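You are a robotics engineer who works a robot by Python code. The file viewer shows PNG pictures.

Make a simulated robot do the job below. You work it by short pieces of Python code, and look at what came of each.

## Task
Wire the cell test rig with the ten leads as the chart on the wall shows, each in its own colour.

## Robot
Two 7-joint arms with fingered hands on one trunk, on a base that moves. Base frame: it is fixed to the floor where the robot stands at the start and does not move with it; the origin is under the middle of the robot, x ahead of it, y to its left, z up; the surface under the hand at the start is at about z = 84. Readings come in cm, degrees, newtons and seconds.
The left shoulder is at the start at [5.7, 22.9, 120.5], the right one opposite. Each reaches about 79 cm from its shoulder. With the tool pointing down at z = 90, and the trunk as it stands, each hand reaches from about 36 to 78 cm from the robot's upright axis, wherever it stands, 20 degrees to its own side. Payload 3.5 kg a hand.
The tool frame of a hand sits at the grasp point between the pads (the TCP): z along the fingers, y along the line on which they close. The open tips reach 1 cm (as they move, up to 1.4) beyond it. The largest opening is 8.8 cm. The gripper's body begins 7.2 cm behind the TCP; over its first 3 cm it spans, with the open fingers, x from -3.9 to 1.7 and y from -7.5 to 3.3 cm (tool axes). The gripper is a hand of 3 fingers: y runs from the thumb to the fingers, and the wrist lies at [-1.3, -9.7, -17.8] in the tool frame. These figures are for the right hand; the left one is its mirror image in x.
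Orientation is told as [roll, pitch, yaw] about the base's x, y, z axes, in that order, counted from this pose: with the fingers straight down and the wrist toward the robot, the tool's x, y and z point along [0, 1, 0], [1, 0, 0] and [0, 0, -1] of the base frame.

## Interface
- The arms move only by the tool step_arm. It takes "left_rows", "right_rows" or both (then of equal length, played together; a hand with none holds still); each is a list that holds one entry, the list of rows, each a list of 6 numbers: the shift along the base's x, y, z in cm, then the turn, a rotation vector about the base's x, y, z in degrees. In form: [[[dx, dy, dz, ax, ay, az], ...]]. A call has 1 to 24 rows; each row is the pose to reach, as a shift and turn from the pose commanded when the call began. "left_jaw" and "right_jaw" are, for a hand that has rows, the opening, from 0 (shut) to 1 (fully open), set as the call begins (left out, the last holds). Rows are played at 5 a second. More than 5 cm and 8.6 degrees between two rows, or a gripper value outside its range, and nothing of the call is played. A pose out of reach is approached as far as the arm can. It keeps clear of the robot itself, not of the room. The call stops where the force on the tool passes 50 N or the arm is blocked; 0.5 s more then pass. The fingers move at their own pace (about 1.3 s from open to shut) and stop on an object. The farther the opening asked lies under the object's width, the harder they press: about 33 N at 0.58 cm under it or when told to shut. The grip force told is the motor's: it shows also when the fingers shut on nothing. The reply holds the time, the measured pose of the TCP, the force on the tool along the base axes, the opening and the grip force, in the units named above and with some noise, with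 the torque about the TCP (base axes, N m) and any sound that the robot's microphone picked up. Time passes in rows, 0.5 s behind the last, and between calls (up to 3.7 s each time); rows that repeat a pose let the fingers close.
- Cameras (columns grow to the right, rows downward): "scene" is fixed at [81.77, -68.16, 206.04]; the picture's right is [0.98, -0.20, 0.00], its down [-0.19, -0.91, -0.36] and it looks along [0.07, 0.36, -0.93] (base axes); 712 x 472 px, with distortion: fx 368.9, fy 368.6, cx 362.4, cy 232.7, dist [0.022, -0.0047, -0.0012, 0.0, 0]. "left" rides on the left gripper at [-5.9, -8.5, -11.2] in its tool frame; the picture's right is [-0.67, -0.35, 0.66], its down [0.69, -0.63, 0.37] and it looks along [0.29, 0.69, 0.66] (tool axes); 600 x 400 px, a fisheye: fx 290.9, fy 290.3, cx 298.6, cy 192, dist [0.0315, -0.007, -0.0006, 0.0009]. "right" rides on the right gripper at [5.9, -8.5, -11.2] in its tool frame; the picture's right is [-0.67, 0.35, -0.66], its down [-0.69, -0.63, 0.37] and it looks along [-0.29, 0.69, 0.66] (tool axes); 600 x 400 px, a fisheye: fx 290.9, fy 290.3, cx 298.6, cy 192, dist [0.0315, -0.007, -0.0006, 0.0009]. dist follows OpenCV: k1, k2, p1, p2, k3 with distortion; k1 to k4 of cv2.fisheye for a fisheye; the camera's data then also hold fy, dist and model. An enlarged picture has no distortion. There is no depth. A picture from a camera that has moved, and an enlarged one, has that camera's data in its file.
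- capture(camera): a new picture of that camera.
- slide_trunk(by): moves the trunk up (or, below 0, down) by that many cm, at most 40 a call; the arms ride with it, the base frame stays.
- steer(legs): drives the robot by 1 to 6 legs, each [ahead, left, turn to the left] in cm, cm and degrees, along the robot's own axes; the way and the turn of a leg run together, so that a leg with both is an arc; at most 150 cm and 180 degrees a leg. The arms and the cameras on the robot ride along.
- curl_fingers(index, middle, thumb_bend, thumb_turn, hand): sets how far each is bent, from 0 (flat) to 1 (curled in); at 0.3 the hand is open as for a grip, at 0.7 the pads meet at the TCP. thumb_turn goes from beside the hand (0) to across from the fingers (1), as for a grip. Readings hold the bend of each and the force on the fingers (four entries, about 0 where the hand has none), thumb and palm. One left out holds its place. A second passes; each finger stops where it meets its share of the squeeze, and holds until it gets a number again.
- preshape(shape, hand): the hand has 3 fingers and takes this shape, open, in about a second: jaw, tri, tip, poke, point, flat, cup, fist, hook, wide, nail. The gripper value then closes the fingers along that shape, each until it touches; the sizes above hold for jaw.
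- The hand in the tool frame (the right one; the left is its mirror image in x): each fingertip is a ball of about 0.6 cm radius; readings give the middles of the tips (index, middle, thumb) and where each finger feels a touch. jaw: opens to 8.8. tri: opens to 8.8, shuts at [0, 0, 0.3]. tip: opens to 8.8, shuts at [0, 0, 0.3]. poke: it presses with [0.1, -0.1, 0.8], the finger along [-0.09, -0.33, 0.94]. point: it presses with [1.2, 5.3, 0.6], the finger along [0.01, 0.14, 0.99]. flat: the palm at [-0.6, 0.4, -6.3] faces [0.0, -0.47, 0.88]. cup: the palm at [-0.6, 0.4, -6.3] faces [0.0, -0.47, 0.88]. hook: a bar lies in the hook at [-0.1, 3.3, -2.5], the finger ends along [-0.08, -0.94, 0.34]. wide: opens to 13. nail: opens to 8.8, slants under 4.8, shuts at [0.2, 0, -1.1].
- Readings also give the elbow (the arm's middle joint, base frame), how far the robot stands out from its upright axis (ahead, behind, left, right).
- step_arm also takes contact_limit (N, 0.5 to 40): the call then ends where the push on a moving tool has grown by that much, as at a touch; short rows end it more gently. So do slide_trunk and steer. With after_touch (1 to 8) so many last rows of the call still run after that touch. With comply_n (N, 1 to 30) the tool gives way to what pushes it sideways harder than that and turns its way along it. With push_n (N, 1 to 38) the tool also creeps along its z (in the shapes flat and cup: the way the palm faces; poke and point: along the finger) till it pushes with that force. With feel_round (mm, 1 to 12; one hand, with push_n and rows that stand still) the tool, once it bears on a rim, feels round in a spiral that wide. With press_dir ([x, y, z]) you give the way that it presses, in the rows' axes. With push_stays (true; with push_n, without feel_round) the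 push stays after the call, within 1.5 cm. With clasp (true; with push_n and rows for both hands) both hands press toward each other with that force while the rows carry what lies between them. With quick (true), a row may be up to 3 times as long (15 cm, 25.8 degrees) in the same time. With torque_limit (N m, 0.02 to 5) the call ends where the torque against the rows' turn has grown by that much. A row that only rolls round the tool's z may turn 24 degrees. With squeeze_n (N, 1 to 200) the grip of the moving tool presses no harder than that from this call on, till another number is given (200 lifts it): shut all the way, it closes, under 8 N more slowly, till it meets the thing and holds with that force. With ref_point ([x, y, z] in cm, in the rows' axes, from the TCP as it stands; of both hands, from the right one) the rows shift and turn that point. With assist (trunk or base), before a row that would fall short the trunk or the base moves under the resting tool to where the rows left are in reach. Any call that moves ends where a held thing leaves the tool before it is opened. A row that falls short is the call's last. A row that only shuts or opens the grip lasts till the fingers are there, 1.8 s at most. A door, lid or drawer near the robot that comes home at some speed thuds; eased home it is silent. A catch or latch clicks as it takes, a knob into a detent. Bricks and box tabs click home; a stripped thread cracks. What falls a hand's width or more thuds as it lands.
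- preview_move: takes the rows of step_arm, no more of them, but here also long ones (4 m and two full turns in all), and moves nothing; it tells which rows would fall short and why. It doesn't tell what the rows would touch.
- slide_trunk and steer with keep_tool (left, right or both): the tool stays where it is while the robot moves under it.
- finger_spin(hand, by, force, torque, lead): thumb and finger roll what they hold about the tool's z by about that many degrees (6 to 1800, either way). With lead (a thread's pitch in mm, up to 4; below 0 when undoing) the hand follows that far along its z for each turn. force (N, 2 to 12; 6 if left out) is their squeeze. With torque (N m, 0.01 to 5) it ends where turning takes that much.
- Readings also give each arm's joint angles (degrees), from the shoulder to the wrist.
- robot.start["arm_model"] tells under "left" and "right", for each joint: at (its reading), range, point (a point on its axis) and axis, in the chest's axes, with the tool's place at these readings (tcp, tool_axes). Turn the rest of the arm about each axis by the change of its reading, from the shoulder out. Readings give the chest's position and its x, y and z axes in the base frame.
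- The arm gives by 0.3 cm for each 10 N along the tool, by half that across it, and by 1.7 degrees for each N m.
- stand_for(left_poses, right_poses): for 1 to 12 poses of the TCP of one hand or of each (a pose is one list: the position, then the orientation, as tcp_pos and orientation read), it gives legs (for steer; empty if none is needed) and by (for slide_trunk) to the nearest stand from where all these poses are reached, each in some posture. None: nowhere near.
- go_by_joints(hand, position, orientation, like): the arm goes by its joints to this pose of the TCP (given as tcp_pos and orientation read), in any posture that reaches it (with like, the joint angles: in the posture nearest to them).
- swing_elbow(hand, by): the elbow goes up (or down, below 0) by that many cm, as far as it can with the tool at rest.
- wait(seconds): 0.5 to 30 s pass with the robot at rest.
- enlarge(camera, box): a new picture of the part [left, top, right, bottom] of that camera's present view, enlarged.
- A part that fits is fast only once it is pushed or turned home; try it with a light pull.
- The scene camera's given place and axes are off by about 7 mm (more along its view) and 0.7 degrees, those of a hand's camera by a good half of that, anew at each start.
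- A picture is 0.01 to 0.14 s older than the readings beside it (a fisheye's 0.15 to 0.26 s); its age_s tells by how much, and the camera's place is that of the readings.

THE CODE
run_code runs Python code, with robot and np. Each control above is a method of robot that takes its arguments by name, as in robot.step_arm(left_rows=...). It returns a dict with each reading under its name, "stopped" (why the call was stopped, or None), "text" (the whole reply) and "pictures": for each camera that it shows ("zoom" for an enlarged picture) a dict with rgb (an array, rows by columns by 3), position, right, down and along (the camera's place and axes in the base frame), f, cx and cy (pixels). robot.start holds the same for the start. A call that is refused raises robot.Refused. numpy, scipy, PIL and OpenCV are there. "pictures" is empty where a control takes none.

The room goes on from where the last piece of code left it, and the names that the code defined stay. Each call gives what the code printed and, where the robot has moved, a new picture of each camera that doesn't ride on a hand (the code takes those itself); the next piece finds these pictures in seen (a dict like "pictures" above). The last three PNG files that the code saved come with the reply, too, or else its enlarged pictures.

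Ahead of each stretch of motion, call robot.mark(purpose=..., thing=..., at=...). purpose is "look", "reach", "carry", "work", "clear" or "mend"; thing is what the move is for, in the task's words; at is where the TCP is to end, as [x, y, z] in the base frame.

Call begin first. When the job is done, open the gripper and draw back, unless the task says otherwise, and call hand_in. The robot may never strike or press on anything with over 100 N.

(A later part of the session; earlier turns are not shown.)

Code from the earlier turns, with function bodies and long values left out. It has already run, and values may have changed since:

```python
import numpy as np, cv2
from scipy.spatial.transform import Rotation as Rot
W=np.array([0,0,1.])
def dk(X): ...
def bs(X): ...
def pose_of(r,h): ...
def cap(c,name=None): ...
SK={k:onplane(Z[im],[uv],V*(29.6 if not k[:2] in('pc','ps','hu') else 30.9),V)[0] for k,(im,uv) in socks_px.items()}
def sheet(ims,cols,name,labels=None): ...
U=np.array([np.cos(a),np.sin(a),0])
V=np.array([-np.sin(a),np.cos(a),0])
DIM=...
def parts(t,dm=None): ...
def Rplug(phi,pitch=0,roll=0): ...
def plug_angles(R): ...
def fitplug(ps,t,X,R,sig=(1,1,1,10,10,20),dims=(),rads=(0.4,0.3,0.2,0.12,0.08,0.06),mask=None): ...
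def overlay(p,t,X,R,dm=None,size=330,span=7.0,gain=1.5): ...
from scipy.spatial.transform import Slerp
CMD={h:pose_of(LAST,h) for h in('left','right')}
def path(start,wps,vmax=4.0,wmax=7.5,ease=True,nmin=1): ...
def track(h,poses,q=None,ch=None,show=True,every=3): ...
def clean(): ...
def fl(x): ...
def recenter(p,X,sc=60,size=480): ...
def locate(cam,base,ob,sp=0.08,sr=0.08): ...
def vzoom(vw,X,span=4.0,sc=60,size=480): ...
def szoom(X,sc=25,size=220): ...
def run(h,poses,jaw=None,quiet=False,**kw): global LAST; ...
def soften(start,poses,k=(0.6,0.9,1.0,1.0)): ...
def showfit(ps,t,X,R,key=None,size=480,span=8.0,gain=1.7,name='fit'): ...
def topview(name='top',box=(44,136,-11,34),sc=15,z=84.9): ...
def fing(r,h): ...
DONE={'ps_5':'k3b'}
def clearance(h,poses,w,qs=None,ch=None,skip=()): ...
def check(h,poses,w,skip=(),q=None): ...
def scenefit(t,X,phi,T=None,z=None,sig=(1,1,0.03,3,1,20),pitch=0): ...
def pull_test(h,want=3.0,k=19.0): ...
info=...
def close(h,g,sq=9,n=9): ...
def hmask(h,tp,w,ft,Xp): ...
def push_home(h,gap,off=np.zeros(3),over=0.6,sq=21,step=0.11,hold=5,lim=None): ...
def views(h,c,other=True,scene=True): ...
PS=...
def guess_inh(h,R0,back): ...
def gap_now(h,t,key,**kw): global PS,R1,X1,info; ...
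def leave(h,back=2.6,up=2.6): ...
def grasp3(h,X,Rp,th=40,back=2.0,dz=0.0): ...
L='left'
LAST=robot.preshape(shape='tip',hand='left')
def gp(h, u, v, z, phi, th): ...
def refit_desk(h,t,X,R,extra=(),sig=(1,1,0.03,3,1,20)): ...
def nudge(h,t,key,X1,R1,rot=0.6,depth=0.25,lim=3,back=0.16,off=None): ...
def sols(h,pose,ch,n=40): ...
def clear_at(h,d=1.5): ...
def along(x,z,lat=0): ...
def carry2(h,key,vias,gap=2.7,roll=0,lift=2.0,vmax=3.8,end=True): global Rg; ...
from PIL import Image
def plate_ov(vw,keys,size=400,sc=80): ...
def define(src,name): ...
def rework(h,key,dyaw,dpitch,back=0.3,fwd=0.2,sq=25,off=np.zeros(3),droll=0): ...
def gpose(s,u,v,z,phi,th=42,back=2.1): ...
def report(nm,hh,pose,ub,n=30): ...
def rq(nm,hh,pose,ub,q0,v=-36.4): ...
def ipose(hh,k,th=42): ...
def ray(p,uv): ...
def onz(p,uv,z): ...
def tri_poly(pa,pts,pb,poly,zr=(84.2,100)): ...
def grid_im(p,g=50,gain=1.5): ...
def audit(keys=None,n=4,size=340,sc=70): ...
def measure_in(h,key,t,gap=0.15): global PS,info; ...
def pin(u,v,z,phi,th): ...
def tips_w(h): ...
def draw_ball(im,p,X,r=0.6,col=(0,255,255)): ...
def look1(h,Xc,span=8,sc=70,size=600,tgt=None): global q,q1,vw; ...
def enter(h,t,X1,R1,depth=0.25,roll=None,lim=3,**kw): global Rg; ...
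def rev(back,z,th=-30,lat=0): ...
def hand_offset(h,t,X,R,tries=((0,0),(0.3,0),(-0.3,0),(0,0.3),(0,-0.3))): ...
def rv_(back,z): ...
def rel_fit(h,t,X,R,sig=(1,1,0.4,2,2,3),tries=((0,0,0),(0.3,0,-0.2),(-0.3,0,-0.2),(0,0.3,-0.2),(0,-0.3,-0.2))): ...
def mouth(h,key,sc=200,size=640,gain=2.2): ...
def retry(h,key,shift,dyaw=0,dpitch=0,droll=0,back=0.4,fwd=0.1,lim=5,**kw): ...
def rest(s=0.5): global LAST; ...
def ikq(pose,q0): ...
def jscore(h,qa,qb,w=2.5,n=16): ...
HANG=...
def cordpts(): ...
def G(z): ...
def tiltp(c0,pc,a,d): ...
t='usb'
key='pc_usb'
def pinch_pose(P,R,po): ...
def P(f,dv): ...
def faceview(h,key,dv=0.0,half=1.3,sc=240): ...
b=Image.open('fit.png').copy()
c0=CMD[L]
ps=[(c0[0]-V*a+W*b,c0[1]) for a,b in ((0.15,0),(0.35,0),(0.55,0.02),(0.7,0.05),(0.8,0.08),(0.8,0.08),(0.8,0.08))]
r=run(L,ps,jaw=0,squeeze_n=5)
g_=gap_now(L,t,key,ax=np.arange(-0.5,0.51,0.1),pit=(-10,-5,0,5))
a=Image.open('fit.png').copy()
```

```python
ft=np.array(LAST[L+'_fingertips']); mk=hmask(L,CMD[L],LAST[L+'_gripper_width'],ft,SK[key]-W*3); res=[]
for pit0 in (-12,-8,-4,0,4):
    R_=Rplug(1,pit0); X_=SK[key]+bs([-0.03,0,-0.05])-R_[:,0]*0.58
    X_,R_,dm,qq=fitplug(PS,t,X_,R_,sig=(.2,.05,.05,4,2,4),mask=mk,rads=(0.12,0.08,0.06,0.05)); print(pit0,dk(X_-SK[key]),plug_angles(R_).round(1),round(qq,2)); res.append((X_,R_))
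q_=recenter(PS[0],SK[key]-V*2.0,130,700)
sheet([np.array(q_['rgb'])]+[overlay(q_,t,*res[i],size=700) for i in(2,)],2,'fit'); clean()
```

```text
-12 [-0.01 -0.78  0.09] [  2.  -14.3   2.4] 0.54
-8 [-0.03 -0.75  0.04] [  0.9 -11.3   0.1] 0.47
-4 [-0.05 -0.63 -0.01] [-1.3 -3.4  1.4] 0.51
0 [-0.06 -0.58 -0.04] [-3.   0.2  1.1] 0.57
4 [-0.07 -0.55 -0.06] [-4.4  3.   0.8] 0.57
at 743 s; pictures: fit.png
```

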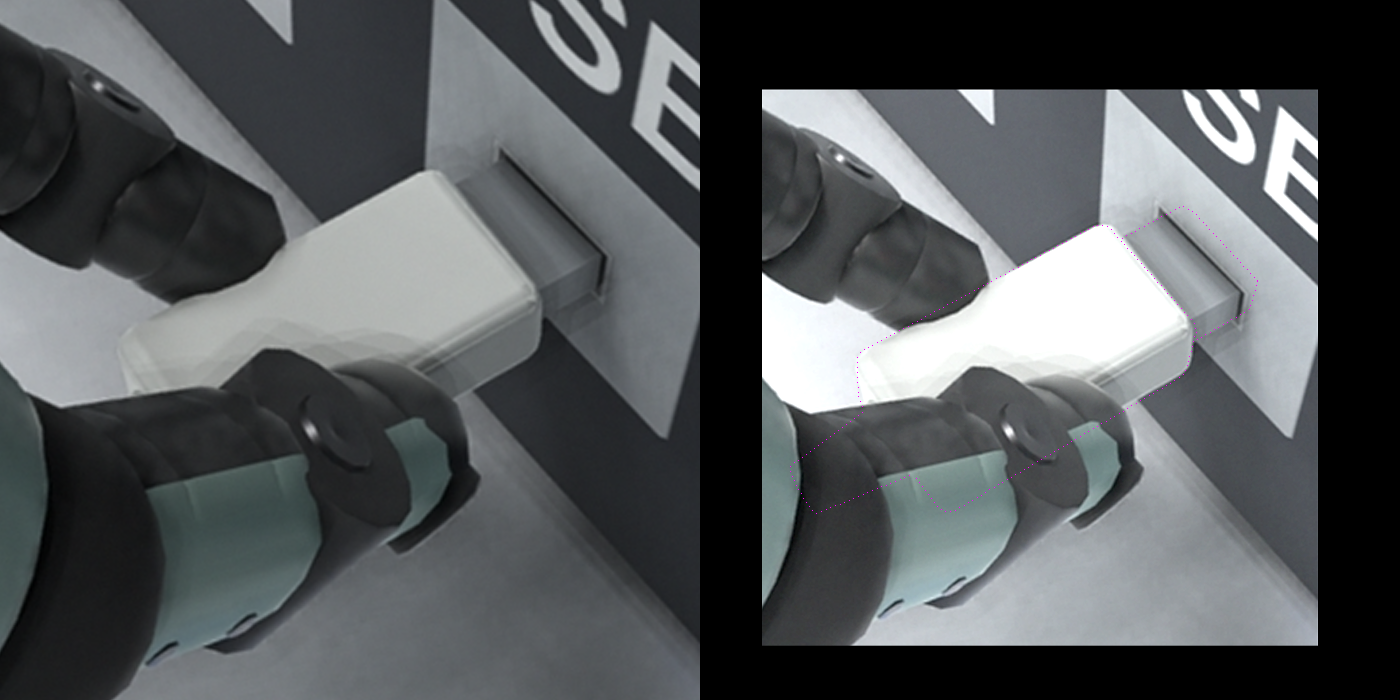

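```python
def gapfit(h,t,key,gaps=(0.0,0.3,0.6),show=True,size=600):
    global PS,info
    PS,info=views(h,SK[key]-V*1.6,False); ft=np.array(LAST[h+'_fingertips']); mk0=hmask(h,CMD[h],LAST[h+'_gripper_width'],ft,SK[key]-W*3); res=[]
    P_=parts(t); 
    for g0 in gaps:
        def mk(p,o,g0=g0):
            x=np.array([P_[int(a[0])][int(a[1])][0]*(1-a[3])+P_[int(a[0])][int(a[2])][0]*a[3] for a in o]); return mk0(p,o)&(x<max(0.02,g0-0.15))
        X_,R_,dm,qq=fitplug(PS,t,SK[key]-V*g0,Rplug(0,0),sig=(.4,.06,.06,4,3,30 if t in('dc','aud') else 4),mask=mk,rads=(0.18,0.12,0.08,0.06,0.05)); res.append((qq,X_,R_)); print('  ',g0,dk(X_-SK[key]),plug_angles(R_).round(1),round(qq,2))
    qq,X_,R_=max(res,key=lambda x:x[0]); off=info[h]['pos']-locate(h,info[h]['base'],[])['pos']; print('   pinch in plug frame',((tips_w(h)+off-X_)@R_).round(2).tolist())
    if show: sheet([overlay(recenter(p,SK[key]-V*1.6,100,700),t,X_,R_,size=size,span=6,gain=1.15) for p in (PS[0],PS[-1])],2,'fit'); clean()
    return X_,R_
c0=CMD[L]
ps=[(c0[0]+V*a-W*0.08*min(1,a/0.4),c0[1]) for a in (0.15,0.3,0.45,0.6,0.72,0.84,0.96,1.08,1.2,1.3,1.4,1.4,1.4)]
r=run(L,ps,jaw=0,squeeze_n=19); fing(r,L); print(dk(r.get(L+'_mean force',[0,0,0])),r.get('heard'))
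if not r['stopped']: CMD[L]=ps[-1]
X_,R_=gapfit(L,t,key)
```

```text
t 745.6 left tcp [59.77 29.62 88.57] ang [-4.1  5.1 -5. ] F [-1.  -8.1  4.3] w 0.27 gf 18.8 q [102, 26, -131, 73, -140, 71, -4] {}
   tips [[-0.21, 0.53, 0.26], [0.75, -0.14, -5.0], [0.3, -0.51, 0.1]] ff [18.1, 0.0, 0.1, 0.0, 18.8, 0.1] touch [[0.15, 0.7, 0.82], None, [0.8, -0.67, 0.62]] bend [0.7, 1.0, 0.7, 1.0]
[-0.25 -8.35  4.42] None
   0.0 [-0.07 -0.    0.03] [-1.  -0.5  0.1] 0.3
   0.3 [ 0.03 -0.15 -0.01] [1.1 0.5 1.2] 0.44
   0.6 [-0.03 -0.86  0.01] [2.4 0.4 0.4] 0.28
   pinch in plug frame [[-1.13, 0.97, 0.31], [-1.71, -0.04, 0.18]]
at 746 s; pictures: scene, fit.png
```

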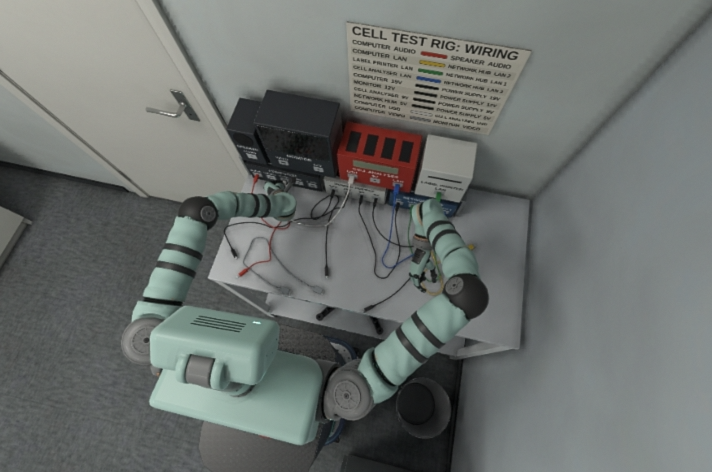

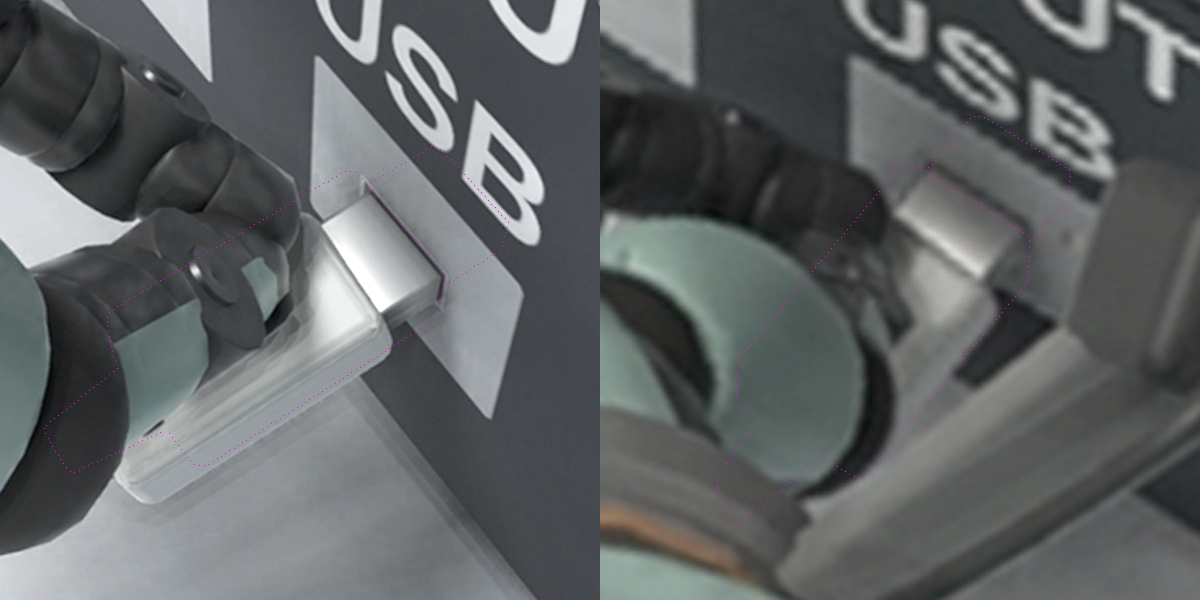

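```python
c0=CMD[L]
ps=[(c0[0]+V*a+W*b,c0[1]) for a,b in ((-0.1,0.15),(-0.25,0.35),(-0.4,0.6),(-0.5,0.85))]
robot.mark(purpose='mend',thing='grip white plug anew in COMPUTER USB',at=fl(ps[-1][0]))
r=run(L,ps,jaw=0,squeeze_n=3); fing(r,L)
c1=CMD[L]; Rn=grasp3(L,SK[key],Rplug(0,0,0),th=46)[1]
ps=[c1,(c1[0]+W*0.05,c1[1]),(c1[0]-V*0.3+U*0.1+W*0.05,Slerp([0,1],Rot.from_matrix([c1[1],Rn]))(0.4).as_matrix()),(c1[0]-V*0.8+U*0.2,Rn),(c1[0]-V*1.0+U*0.25-W*0.1,Rn),(c1[0]-V*1.0+U*0.25-W*0.1,Rn)]
r=run(L,ps,jaw=2.7); rest(); print(dk(tips_w(L)-SK[key]))
X_,R_=gapfit(L,t,key,gaps=(0.3,0.5,0.7))
```

```text
t 747.5 left tcp [59.87 29.59 89.13] ang [-4.4  5.3 -5. ] F [-0.6 -0.2  0. ] w 0.0 gf 2.7 q [103, 26, -131, 75, -140, 72, -4] {}
  !! stopped/off stopped in row 4 (left hand): the held thing left the tool; the commanded pose is now the measured one 0.14 0.4
   tips [[-0.07, 0.47, 0.29], [0.83, -0.29, -4.2], [0.1, -0.35, 0.23]] ff [0.0, 0.0, 0.0, 0.1, 0.0, 0.1] touch None bend [0.7, 0.95, 0.7, 1.0]
t 749.6 left tcp [60.06 28.52 89.18] ang [-0.3  6.  -0. ] F [-0.   0.1 -0.2] w 2.76 gf 0.0 q [103, 21, -134, 73, -138, 79, -5] {}
[[-1.75 -2.7   0.81]
 [ 2.12 -2.8   0.8 ]]
   0.3 [-0.08 -0.13  0.05] [2.1 0.2 1. ] 0.21
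   0.5 [-0.05 -0.78  0.03] [ 1.3  0.1 -0.8] 0.3
   0.7 [-0.05 -0.78  0.04] [ 1.  -0.1 -1.3] 0.28
   pinch in plug frame [[-1.69, 1.79, 0.81], [-1.87, -2.07, 0.76]]
at 750 s; pictures: scene, fit.png
```

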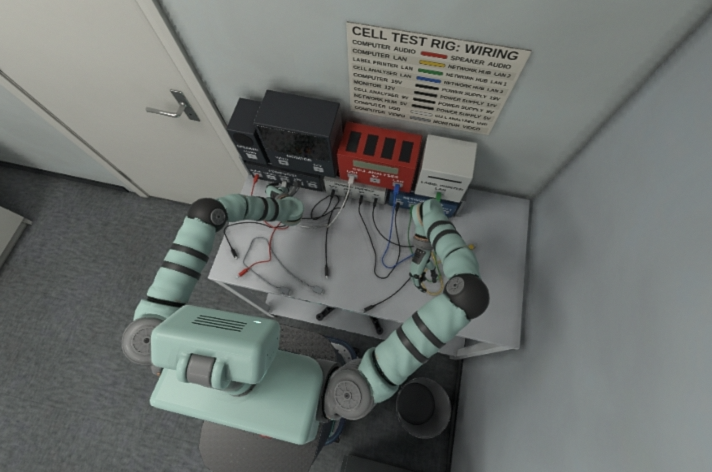

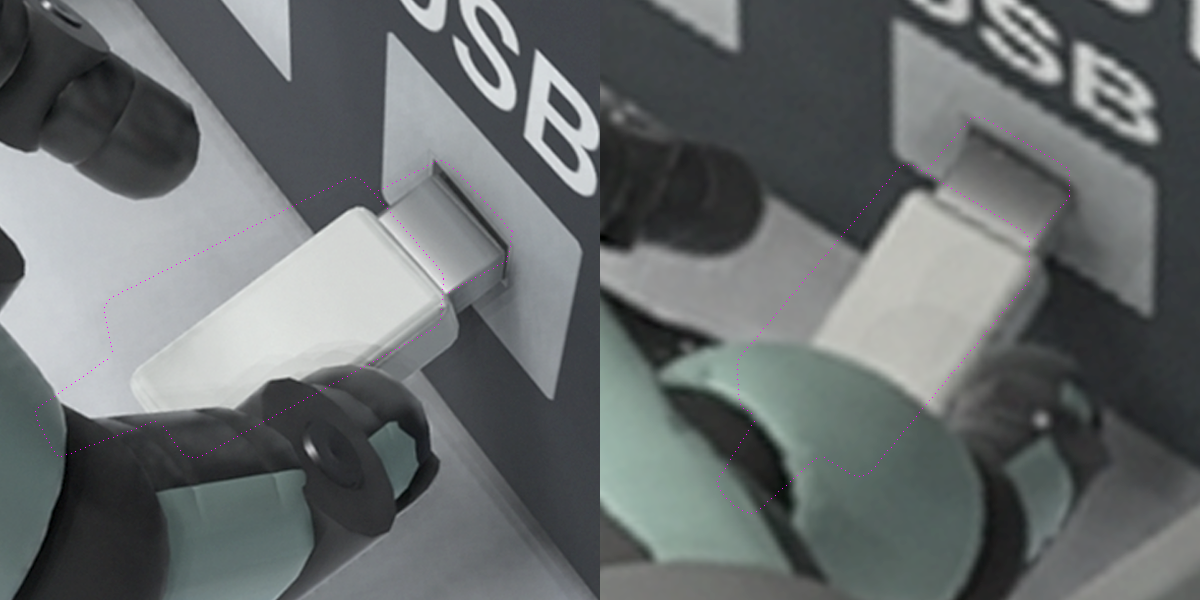

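```python
def gapfit(h,t,key,gaps=(0.0,0.3,0.6),pits=(0,),yaws=(0,),show=True,size=600,new=True,top=4):
    global PS,info
    if new: PS,info=views(h,SK[key]-V*1.6,False)
    ft=np.array(LAST[h+'_fingertips']); mk0=hmask(h,CMD[h],LAST[h+'_gripper_width'],ft,SK[key]-W*3); res=[]
    P_=parts(t); 
    for g0 in gaps:
      for pi_ in pits:
        for ya in yaws:
            def mk(p,o,g0=g0):
                x=np.array([P_[int(a[0])][int(a[1])][0]*(1-a[3])+P_[int(a[0])][int(a[2])][0]*a[3] for a in o]); return mk0(p,o)&(x<max(0.02,g0-0.15))
            R_=Rplug(ya,pi_); X_,R_,dm,qq=fitplug(PS,t,SK[key]-R_[:,0]*g0,R_,sig=(.4,.08,.08,4,4,30 if t in('dc','aud') else 4),mask=mk,rads=(0.2,0.12,0.08,0.06,0.05))
            m=X_+R_[:,0]*((SK[key]-X_)@V/(R_[:,0]@V)); res.append((qq,X_,R_,dk(m-SK[key])))
    res.sort(key=lambda x:-x[0])
    for qq,X_,R_,m in res[:top]: print('  ',dk(X_-SK[key]),plug_angles(R_).round(1),round(qq,2),'at mouth',m)
    qq,X_,R_,m=res[0]; global OFF; OFF=info[h]['pos']-locate(h,info[h]['base'],[])['pos']; print('   off',dk(OFF),'pinch in plug frame',((tips_w(h)+OFF-X_)@R_).round(2).tolist())
    if show: sheet([overlay(recenter(p,SK[key]-V*1.6,100,700),t,X_,R_,size=size,span=6,gain=1.15) for p in (PS[0],PS[-1])],2,'fit'); clean()
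    return X_,R_
X_,R_=gapfit(L,t,key,gaps=(0.6,0.8),pits=(10,16,22),yaws=(0,6),new=False,top=6)
```

```text
[ 0.07 -0.71 -0.21] [ 4.  13.6  1.6] 0.81 at mouth [ 0.02 -0.   -0.04]
   [ 0.08 -0.72 -0.2 ] [ 4.1 13.3  0.3] 0.81 at mouth [ 0.03 -0.   -0.03]
   [ 0.07 -0.71 -0.21] [ 3.9 13.6  1.3] 0.81 at mouth [ 0.02  0.   -0.04]
   [ 0.08 -0.72 -0.2 ] [ 4.1 13.4  0.1] 0.81 at mouth [ 0.03 -0.   -0.03]
   [ 0.08 -0.73 -0.2 ] [ 4.7 12.4  1. ] 0.8 at mouth [ 0.02  0.   -0.04]
   [ 0.08 -0.73 -0.2 ] [ 4.6 12.5  0.8] 0.8 at mouth [ 0.03 -0.   -0.04]
   off [-0.07  0.19  0.01] pinch in plug frame [[-1.37, 2.05, 1.34], [-1.73, -1.8, 1.52]]
at 750 s; pictures: fit.png
```

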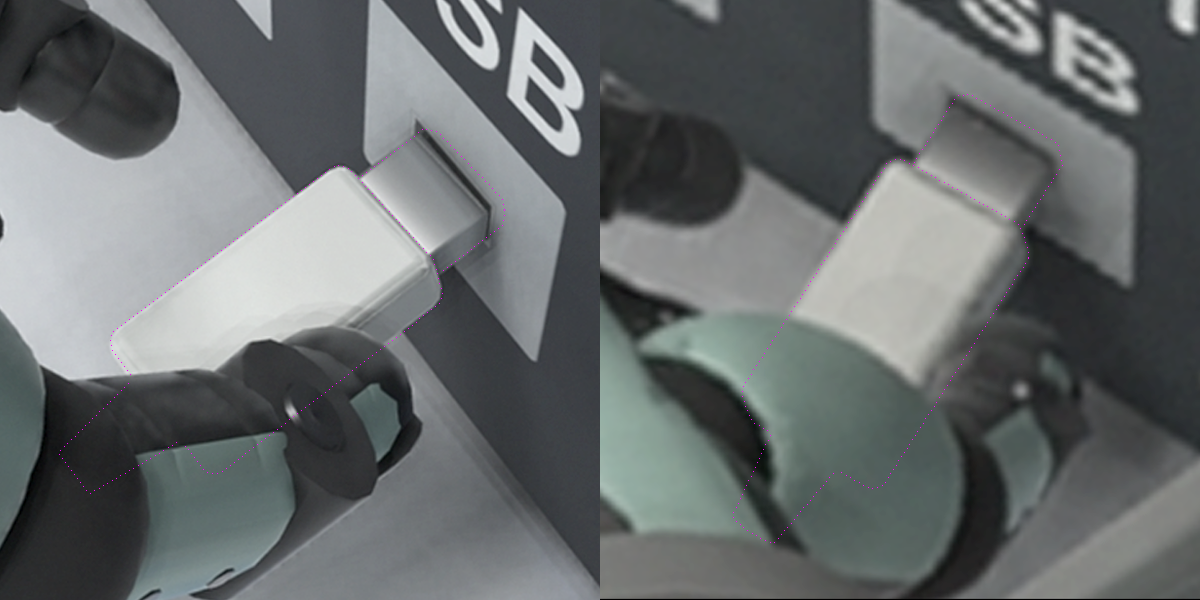

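```python
ims=[]
vwL=locate(L,cap(L),[]); vwR=locate('right',cap('right'),[])
def st(a):
    a=a.astype(float); lo,hi=np.percentile(a,[0.5,99.7]); return np.clip((a-lo)/(hi-lo)*255,0,255).astype(np.uint8)
for X in (SK['pc_video'],SK['pc_lan'],SK['mon_video']): ims.append(st(szoom(X,sc=90,size=400)['rgb']))
for X in (bs([83,-4.6,84.7]),bs([72.3,-7.3,84.7]),bs([130.3,22,84.8])): ims.append(st(szoom(X,sc=70,size=400)['rgb']))
for X in (SK['pc_video'],SK['pc_19']):
    try: ims.append(st(vzoom(vwL,X,span=4,sc=100,size=400)['rgb']))
    except Exception as e: print(e)
sheet(ims,4,'fit'); clean()
```

```text
at 750 s; pictures: fit.png
```

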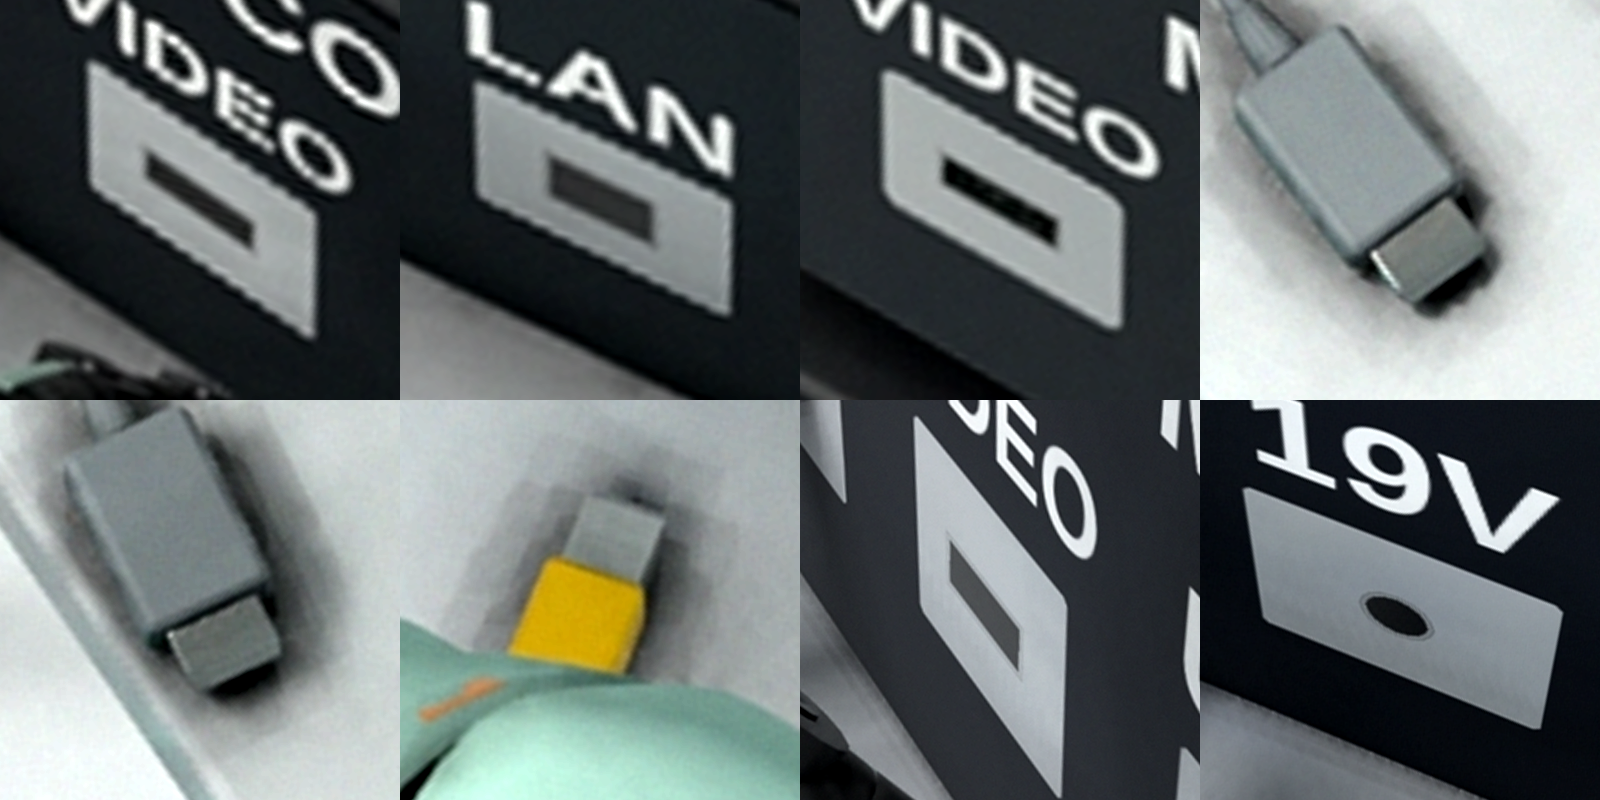

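```python
c=pose_of(LAST,L); po=np.array([0,0,0.27]); bias=c[0]-CMD[L][0]; print(dk(bias))
Rm_=Rplug(3.5,12,0); Rg_=grasp3(L,X_,Rm_,th=39)[1]; P=X_-R_[:,0]*1.9-R_[:,2]*0.1-OFF-bias*0.7
g=(P-Rg_@po,Rg_); print(dk(P-SK[key]))
ps=path(CMD[L],[g],vmax=0.45,wmax=2.5,ease=False)+[g]; print(clearance(L,ps,2.7))
r=run(L,ps); rest(); print(((tips_w(L)+OFF-X_)@R_).round(2))
X_,R_=gapfit(L,t,key,gaps=(0.75,),pits=(13,),yaws=(4,))
```

```text
[-0.02 -0.06  0.15]
[ 0.28 -2.68 -0.87]
{'dev': (1.89, 'ttip', 3), 'desk': (2.97, 'mpip', 3), 'wall': (15.49, 'ttip', 3), 'plugs': (6.26, 'idip:pc_audio', 0), 'cords': (10.93, 'wrist', 4), 'arm': (33.75, 'wrist', 0)}
t 751.1 left tcp [60.28 28.48 87.54] ang [ 3.1 10.8  0.4] F [-0.4 -1.1  0.5] w 2.76 gf 0.0 q [100, 17, -135, 68, -140, 83, 0] {}
[[-1.9   1.85 -0.14]
 [-2.04 -2.02 -0.04]]
   [ 0.08 -0.73 -0.22] [ 3.9 14.6  1.7] 0.57 at mouth [ 0.03 -0.   -0.03]
   off [-0.26  0.2   0.09] pinch in plug frame [[-1.85, 2.04, -0.03], [-1.98, -1.83, 0.06]]
at 752 s; pictures: scene, fit.png
```

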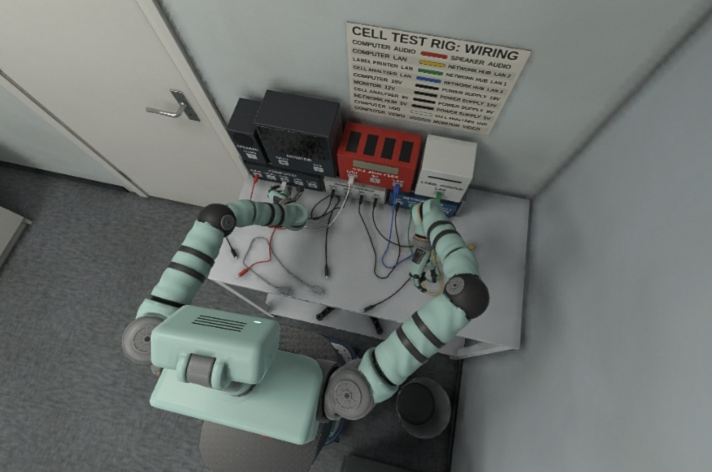

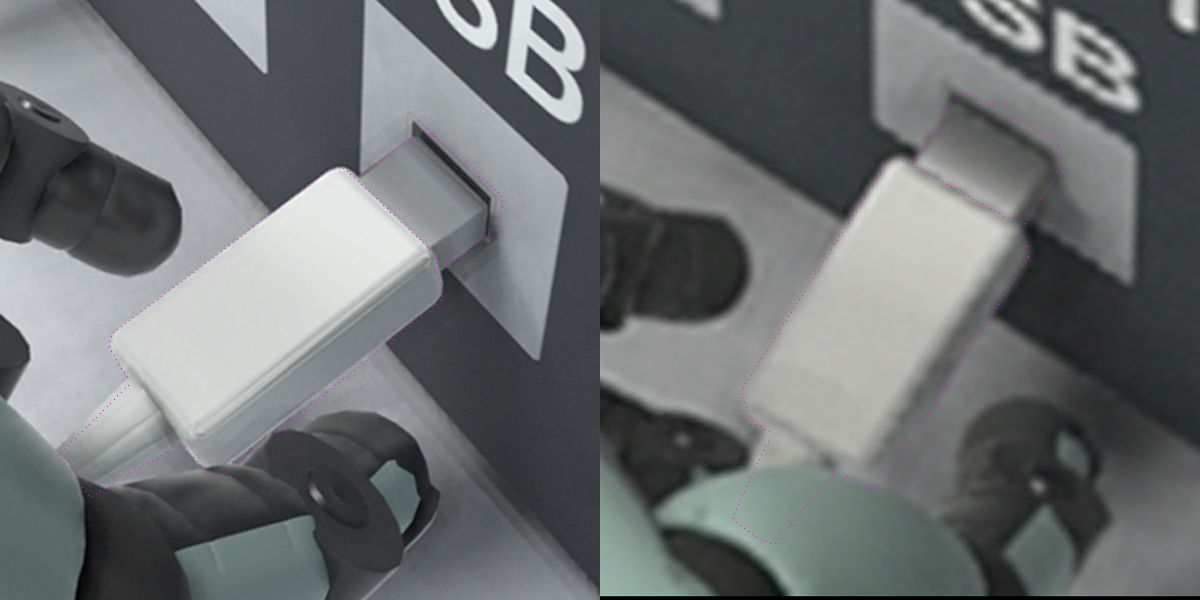

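```python
g=(CMD[L][0]-W*0.08,CMD[L][1]); r=close(L,g,sq=10,n=7); print(((tips_w(L)+OFF-X_)@R_).round(2),dk(r.get(L+'_mean force',[0,0,0])))
c=CMD[L]; piv=SK[key]-OFF+V*0.1; rv=Rot.from_matrix(Rplug(0,0.5,0)@Rplug(4,14,0.5).T).as_rotvec()
def P(f,dv):
    Rf=Rot.from_rotvec(f*rv).as_matrix(); return (piv+Rf@(c[0]-piv)+V*dv,Rf@c[1])
ps=[P(0.15,0.02),P(0.35,0.04),P(0.55,0.06),P(0.75,0.08),P(0.9,0.1),P(1,0.13),P(1,0.18),P(1,0.18),P(1,0.18)]
robot.mark(purpose='work',thing='white plug into COMPUTER USB',at=fl(ps[-1][0]+V*0.7))
r=run(L,ps,jaw=0,squeeze_n=13); fing(r,L); print(dk(r.get(L+'_mean force',[0,0,0])))
X_,R_=gapfit(L,t,key,gaps=(0.5,0.75),pits=(-4,2,8),yaws=(0,))
```

```text
t 754.0 left tcp [60.26 28.47 87.49] ang [ 3.1 10.8  0.4] F [-1.4 -0.8 -0.3] w 1.28 gf 10.5 q [100, 17, -135, 68, -140, 83, 0] {}
   tips [[-0.05, 0.99, 0.27], [0.66, -0.37, -4.89], [0.06, -1.34, 0.24]] ff [8.4, 0.0, 0.0, 0.1, 8.0, 0.1] touch [[-0.1, 0.66, 0.27], None, [0.01, -0.87, 0.18]] bend [0.66, 1.0, 0.63, 1.0]
[[-1.89  1.18 -0.1 ]
 [-2.02 -1.15 -0.09]] [-0.37 -0.14 -0.09]
t 755.9 left tcp [60.   28.56 88.21] ang [-0.7 -2.7 -0.5] F [-0.4 -3.   0.2] w 1.22 gf 12.9 q [102, 22, -131, 68, -130, 77, -18] {}
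   tips [[-0.05, 0.99, 0.27], [0.72, -0.19, -4.92], [0.06, -1.34, 0.24]] ff [12.1, 0.1, 0.0, 0.0, 11.8, 0.1] touch [[0.04, 0.71, 0.33], None, [-0.02, -0.95, 0.1]] bend [0.66, 1.0, 0.64, 1.0]
[-0.19 -2.72  0.36]
   [ 0.03 -0.72 -0.06] [ 0.1  1.2 -1.4] 0.69 at mouth [ 0.03  0.   -0.05]
   [ 0.03 -0.72 -0.05] [ 0.5  2.  -0.5] 0.66 at mouth [ 0.03 -0.   -0.03]
   [ 0.02 -0.71 -0.07] [-0.1  3.  -0.7] 0.65 at mouth [ 0.02 -0.   -0.03]
   [ 0.02 -0.71 -0.07] [-0.1  2.9 -1. ] 0.64 at mouth [ 0.02  0.   -0.03]
   off [-0.27  0.21 -0.08] pinch in plug frame [[-1.76, 1.27, -0.15], [-1.9, -1.06, -0.23]]
at 756 s; pictures: scene, fit.png
```

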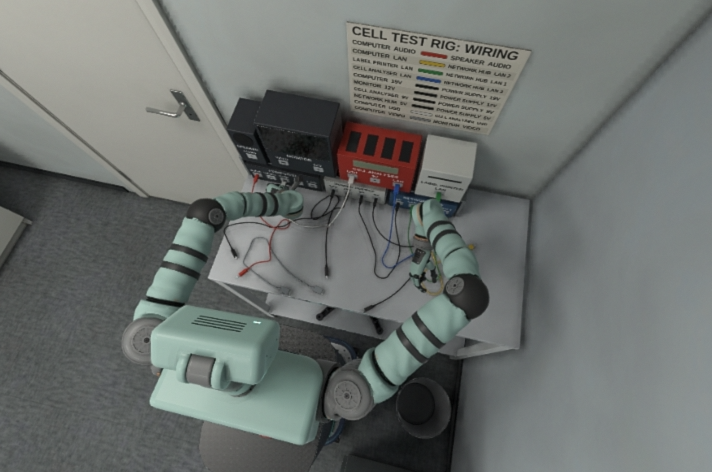

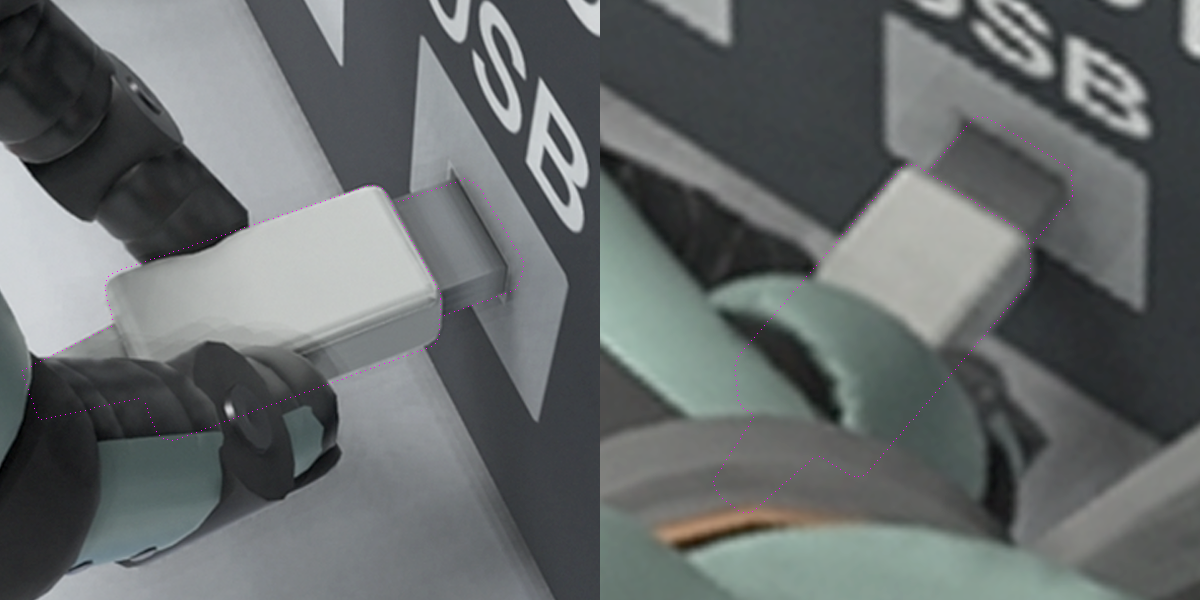

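```python
print(clear_at(L,0.8))
r=push_home(L,0.72,off=-W*0.04,over=0.2,sq=22,hold=4); print(r.get('heard'))
X_,R_=gapfit(L,t,key,gaps=(0.0,0.3,0.55,0.7),pits=(-4,2),yaws=(0,))
```

```text
clear [('itip', np.float64(1.11)), ('ttip', np.float64(1.16)), ('idip', np.float64(1.55)), ('tip2', np.float64(1.7))] (6.52, 'mpip:pc_audio', 0)
1.5494528157073226
t 759.0 left tcp [59.93 29.4  88.33] ang [-0.6 -2.7 -0.5] F [ -1.9 -10.5   1.4] w 0.95 gf 21.7 q [101, 21, -131, 65, -129, 77, -20] {}
   tips [[0.01, 1.13, 0.46], [0.72, -0.19, -4.92], [0.01, -1.07, 0.13]] ff [21.0, 0.1, 0.0, 0.1, 20.2, 0.1] touch [[-0.07, 0.82, 0.32], None, [-0.09, -0.76, 0.24]] bend [0.65, 1.0, 0.64, 1.0]
   mean [ -0.76 -10.08   0.77]
None
   [-0.01 -0.21 -0.  ] [-1.8  1.4 -1.2] 0.81 at mouth [0. 0. 0.]
   [-0.   -0.21  0.  ] [-1.7  1.4 -1. ] 0.79 at mouth [0.   0.   0.01]
   [-0.   -0.22  0.  ] [-0.6 -0.3 -0. ] 0.73 at mouth [-0.  0. -0.]
   [-0.   -0.22  0.  ] [-0.6 -0.3 -0. ] 0.72 at mouth [0. 0. 0.]
   off [-0.18  0.2  -0.07] pinch in plug frame [[-1.42, 1.31, -0.28], [-1.56, -0.9, -0.04]]
at 759 s; pictures: scene, fit.png
```

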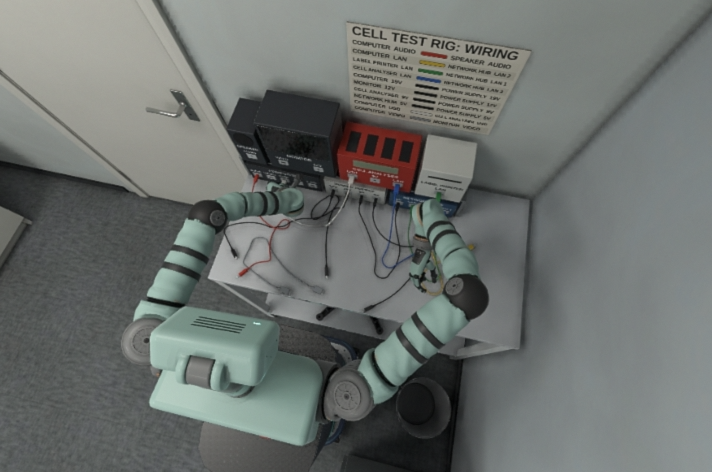

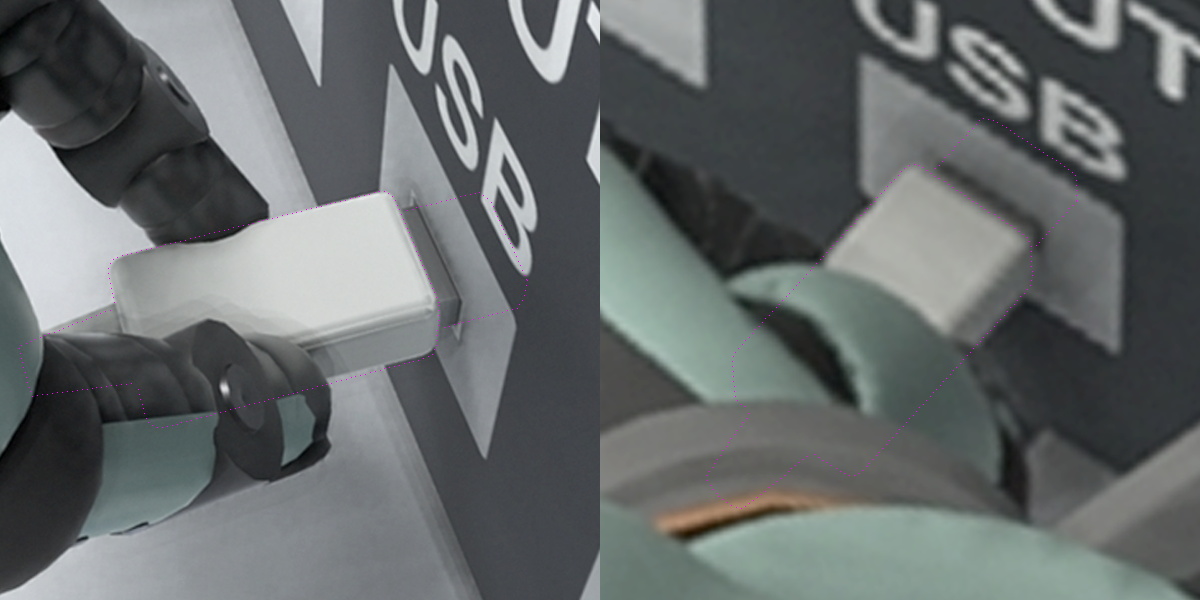

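```python
c0=CMD[L]; ps=[(c0[0]+V*x,c0[1]) for x in np.arange(0.08,0.53,0.075)]; ps+=[ps[-1]]*2
r=run(L,ps,jaw=0,squeeze_n=24); fing(r,L); print(dk(r.get(L+'_mean force',[0,0,0])),r.get('heard'))
if not r['stopped']: CMD[L]=ps[-1]
X_,R_=gapfit(L,t,key,gaps=(0.0,0.2),pits=(0,),yaws=(0,))
```

```text
t 760.7 left tcp [60.01 29.39 88.35] ang [-0.4 -2.9 -0.6] F [ -0.8 -12.9   0.8] w 0.94 gf 24.1 q [101, 21, -130, 64, -129, 77, -21] {'heard': 'snap'}
  !! stopped/off None 0.72 0.4
   tips [[0.01, 1.13, 0.46], [0.72, -0.19, -4.92], [0.01, -1.07, 0.13]] ff [22.5, 0.0, 0.0, 0.0, 22.0, 0.1] touch [[-0.05, 0.8, 0.34], None, [0.02, -0.81, 0.18]] bend [0.65, 1.0, 0.64, 1.0]
[ -0.79 -13.07   0.98] snap
   [-0.01  0.02 -0.03] [ 0.3  0.2 -1.4] 0.82 at mouth [-0.01 -0.   -0.03]
   [-0.01  0.02 -0.03] [ 0.3  0.2 -1.3] 0.82 at mouth [-0.01 -0.   -0.03]
   off [-0.2   0.17  0.01] pinch in plug frame [[-1.65, 1.29, -0.18], [-1.87, -0.91, 0.05]]
at 761 s; pictures: scene, fit.png
```

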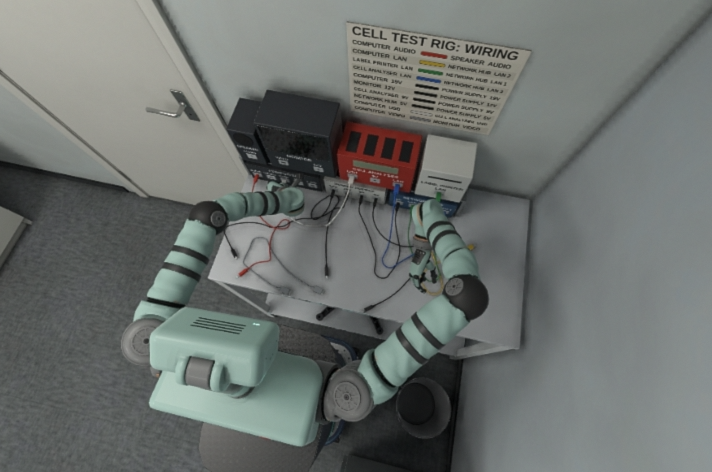

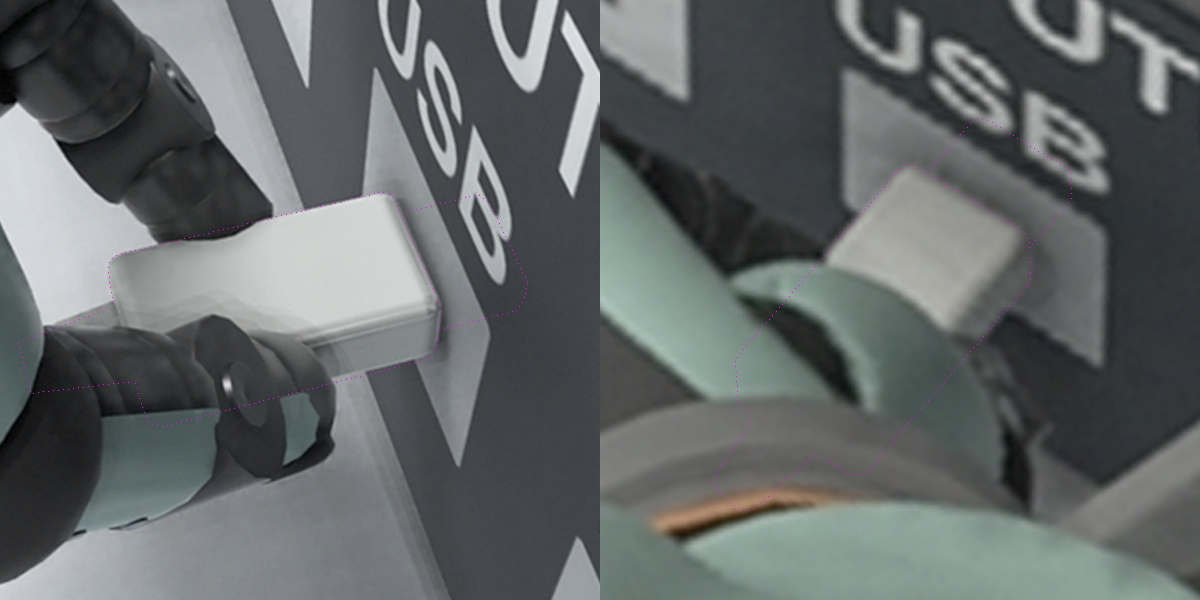

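```python
r=pull_test(L,want=2,k=18); X_,R_=gapfit(L,t,key,gaps=(0.0,0.2),pits=(0,),yaws=(0,),show=False)
DONE['pc_usb']='w1'
XK,RK,p1=scenefit('dc',bs([51.3,0.7,0]),222); print(DIM['dc'],DIM['aud'],DIM['lan'],DIM['vid'])
showfit([p1],'dc',XK,RK,None)
topview('tv',(42,110,-12,34),18); clean()
```

```text
t 762.0 left tcp [60.05 29.33 88.34] ang [-0.7 -2.6 -0.5] F [-0.6  1.4  0.5] w 0.91 gf 23.3 q [102, 22, -131, 66, -130, 77, -19] {}
   pull 0.84 [-1.11  0.12  0.31]
   [ 0.01  0.02 -0.03] [ 0.2 -0.4 -2.6] 0.73 at mouth [ 0.01 -0.   -0.03]
   [ 0.01  0.02 -0.03] [ 0.2 -0.4 -2.7] 0.72 at mouth [ 0.01 -0.   -0.03]
   off [-0.17  0.2  -0.11] pinch in plug frame [[-1.61, 1.09, -0.18], [-1.73, -1.1, -0.13]]
  scene fit [51.53  0.67 84.76] [-130.1   -0.     1.8] 0.33
[2.95, 1.14, 1.12, 0.95, 0.54, 0.54, 1.03, 0.39, 0.26] [2.98, 1.09, 1.06, 1.35, 0.35, 0.35, 1.0, 0.38, 0.25] [3.0, 1.5, 1.25, 1.27, 1.2, 0.78, 1.0, 0.39, 0.26] [3.0, 2.0, 1.0, 1.0, 1.4, 0.45, 1.0, 0.38, 0.25]
at 762 s; pictures: scene, fit.png, tv.png
```

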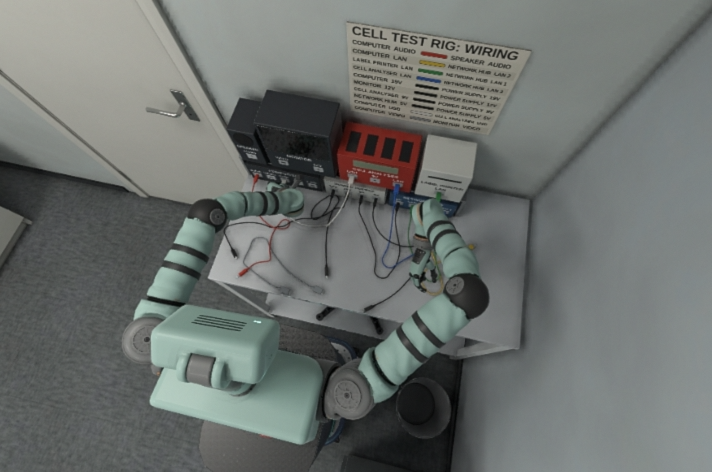

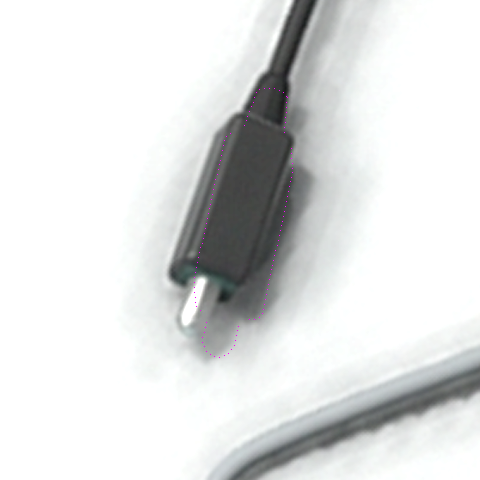

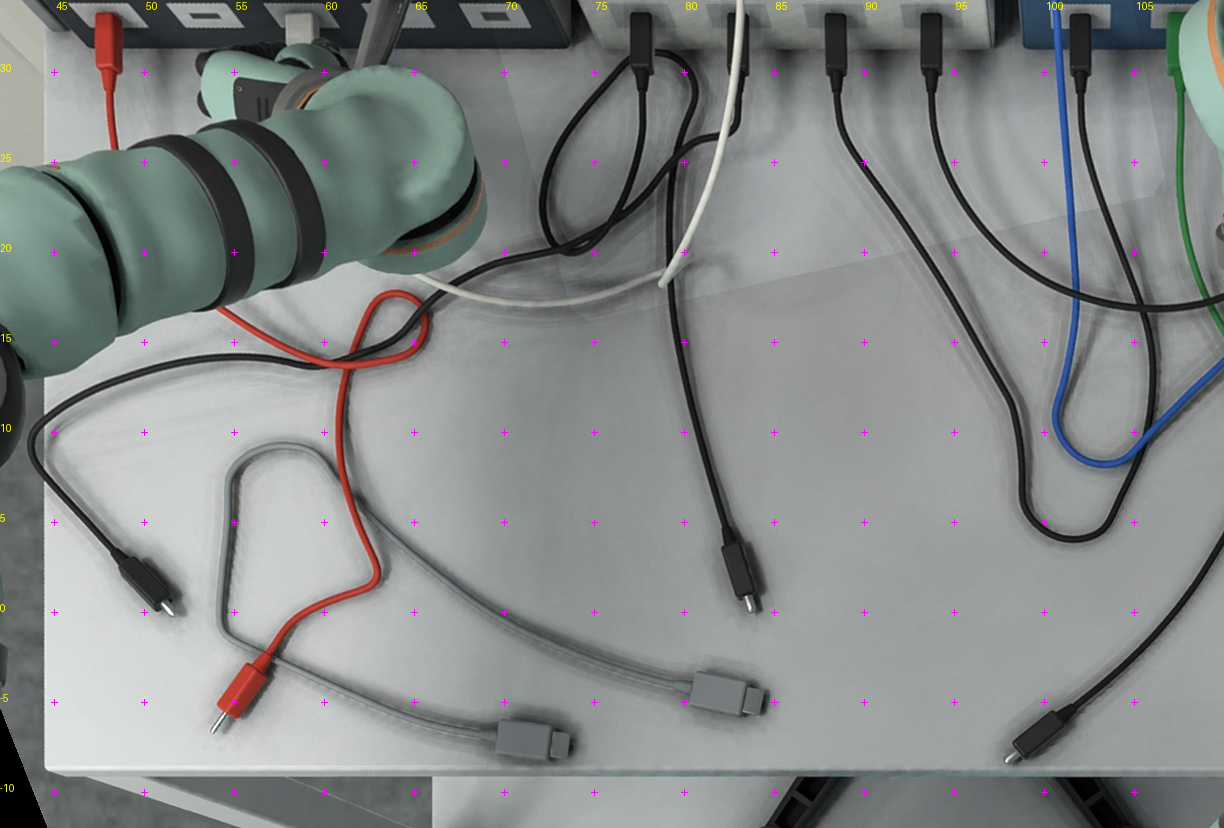

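```python
def scenefit2(t,u,v,phi,tries=((0,0),(0.3,0),(-0.3,0),(0,0.3),(0,-0.3)),**kw):
    X=bs([u,v,84.2+DIM[t][2]/2]); R=Rplug(phi); p1=szoom(X-R[:,0],sc=40,size=320); res=[]
    for du,dv in tries:
        X_,R_,dm,q=fitplug([p1],t,X+U*du+V*dv,R,sig=(1,1,0.03,3,1,20),**kw); res.append((q,X_,R_,dm))
    q,X_,R_,dm=max(res,key=lambda x:x[0]); print('  scene fit',dk(X_),plug_angles(R_).round(1),round(q,2),dm if 'dims' in kw else ''); sheet([overlay(p1,t,X_,R_,dm,size=480,gain=1.1)],1,'fit'); clean(); return X_,R_
t='dc'; key='pc_19'; h=L
XK,RK=scenefit2('dc',51.1,0.7,225)
HANG['white']=[(85.7,27.4,100.6),(84.5,23,97.5),(82,19,92),(80.5,19,86.5)]
g=grasp3(L,XK,Rplug(plug_angles(RK)[0]),th=45,back=2.0); ap=(g[0]-RK[:,0]*0.8+W*3.0,g[1])
lv=leave(L)
ps=soften(CMD[L],lv+path(lv[-1],[gp(L,58,14,97,30,42),gp(L,54,5,97,110,42),gp(L,50,2,93,185,44),ap],vmax=3.8))
check(L,ps,2.3,skip=('pc_usb',)); tr=track(L,ps,every=4); clean()
```

```text
scene fit [51.01  0.53 84.76] [-136.6   -0.3    2.6] 0.78 
  check 39 rows {'dev': (1.36, 'itip', 0), 'desk': (3.62, 'tip2', 38), 'wall': (14.96, 'itip', 0), 'plugs': (6.3, 'ipip:pc_audio', 1), 'cords': (10.63, 'wrist', 0), 'arm': (28.25, 'wrist', 11)} | ik ok True [ 54.  80. -81.  87. -39.  66. 108.] | every row is in reach
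0 True [ 100.   22. -129.   64. -131.   78.  -20.] elb [ 56.   0. 120.] wr [ 69.  17. 102.]
4 True [ 107.   28. -127.   81. -136.   85.  -17.] elb [ 54.  -0. 125.] wr [ 69.  14. 105.]
8 True [ 116.   29. -126.   98. -126.  108.   -1.] elb [ 55.  -1. 130.] wr [ 73.   8. 110.]
12 True [ 114.   28. -125.   90. -112.  121.    6.] elb [ 55.  -1. 129.] wr [ 73.  11. 110.]
16 True [ 109.   32. -123.   80. -101.  130.   14.] elb [ 52.  -1. 127.] wr [ 69.  15. 110.]
20 True [ 102.   40. -118.   74.  -92.  134.   28.] elb [ 47.  -1. 125.] wr [ 61.  19. 110.]
24 True [  92.   52. -108.   72.  -81.  128.   50.] elb [ 40.  -3. 122.] wr [ 52.  19. 108.]
28 True [ 79.  65. -95.  76. -68. 111.  76.] elb [ 34.  -8. 119.] wr [ 42.  16. 106.]
32 True [ 64.  76. -85.  82. -51.  85.  98.] elb [ 29. -14. 117.] wr [ 35.  10. 103.]
36 True [ 55.  80. -81.  87. -39.  66. 108.] elb [ 28. -17. 116.] wr [ 33.   6. 100.]
38 True [ 54.  80. -81.  87. -39.  66. 108.] elb [ 27. -17. 116.] wr [ 33.   6. 100.]
at 762 s; pictures: scene, fit.png
```

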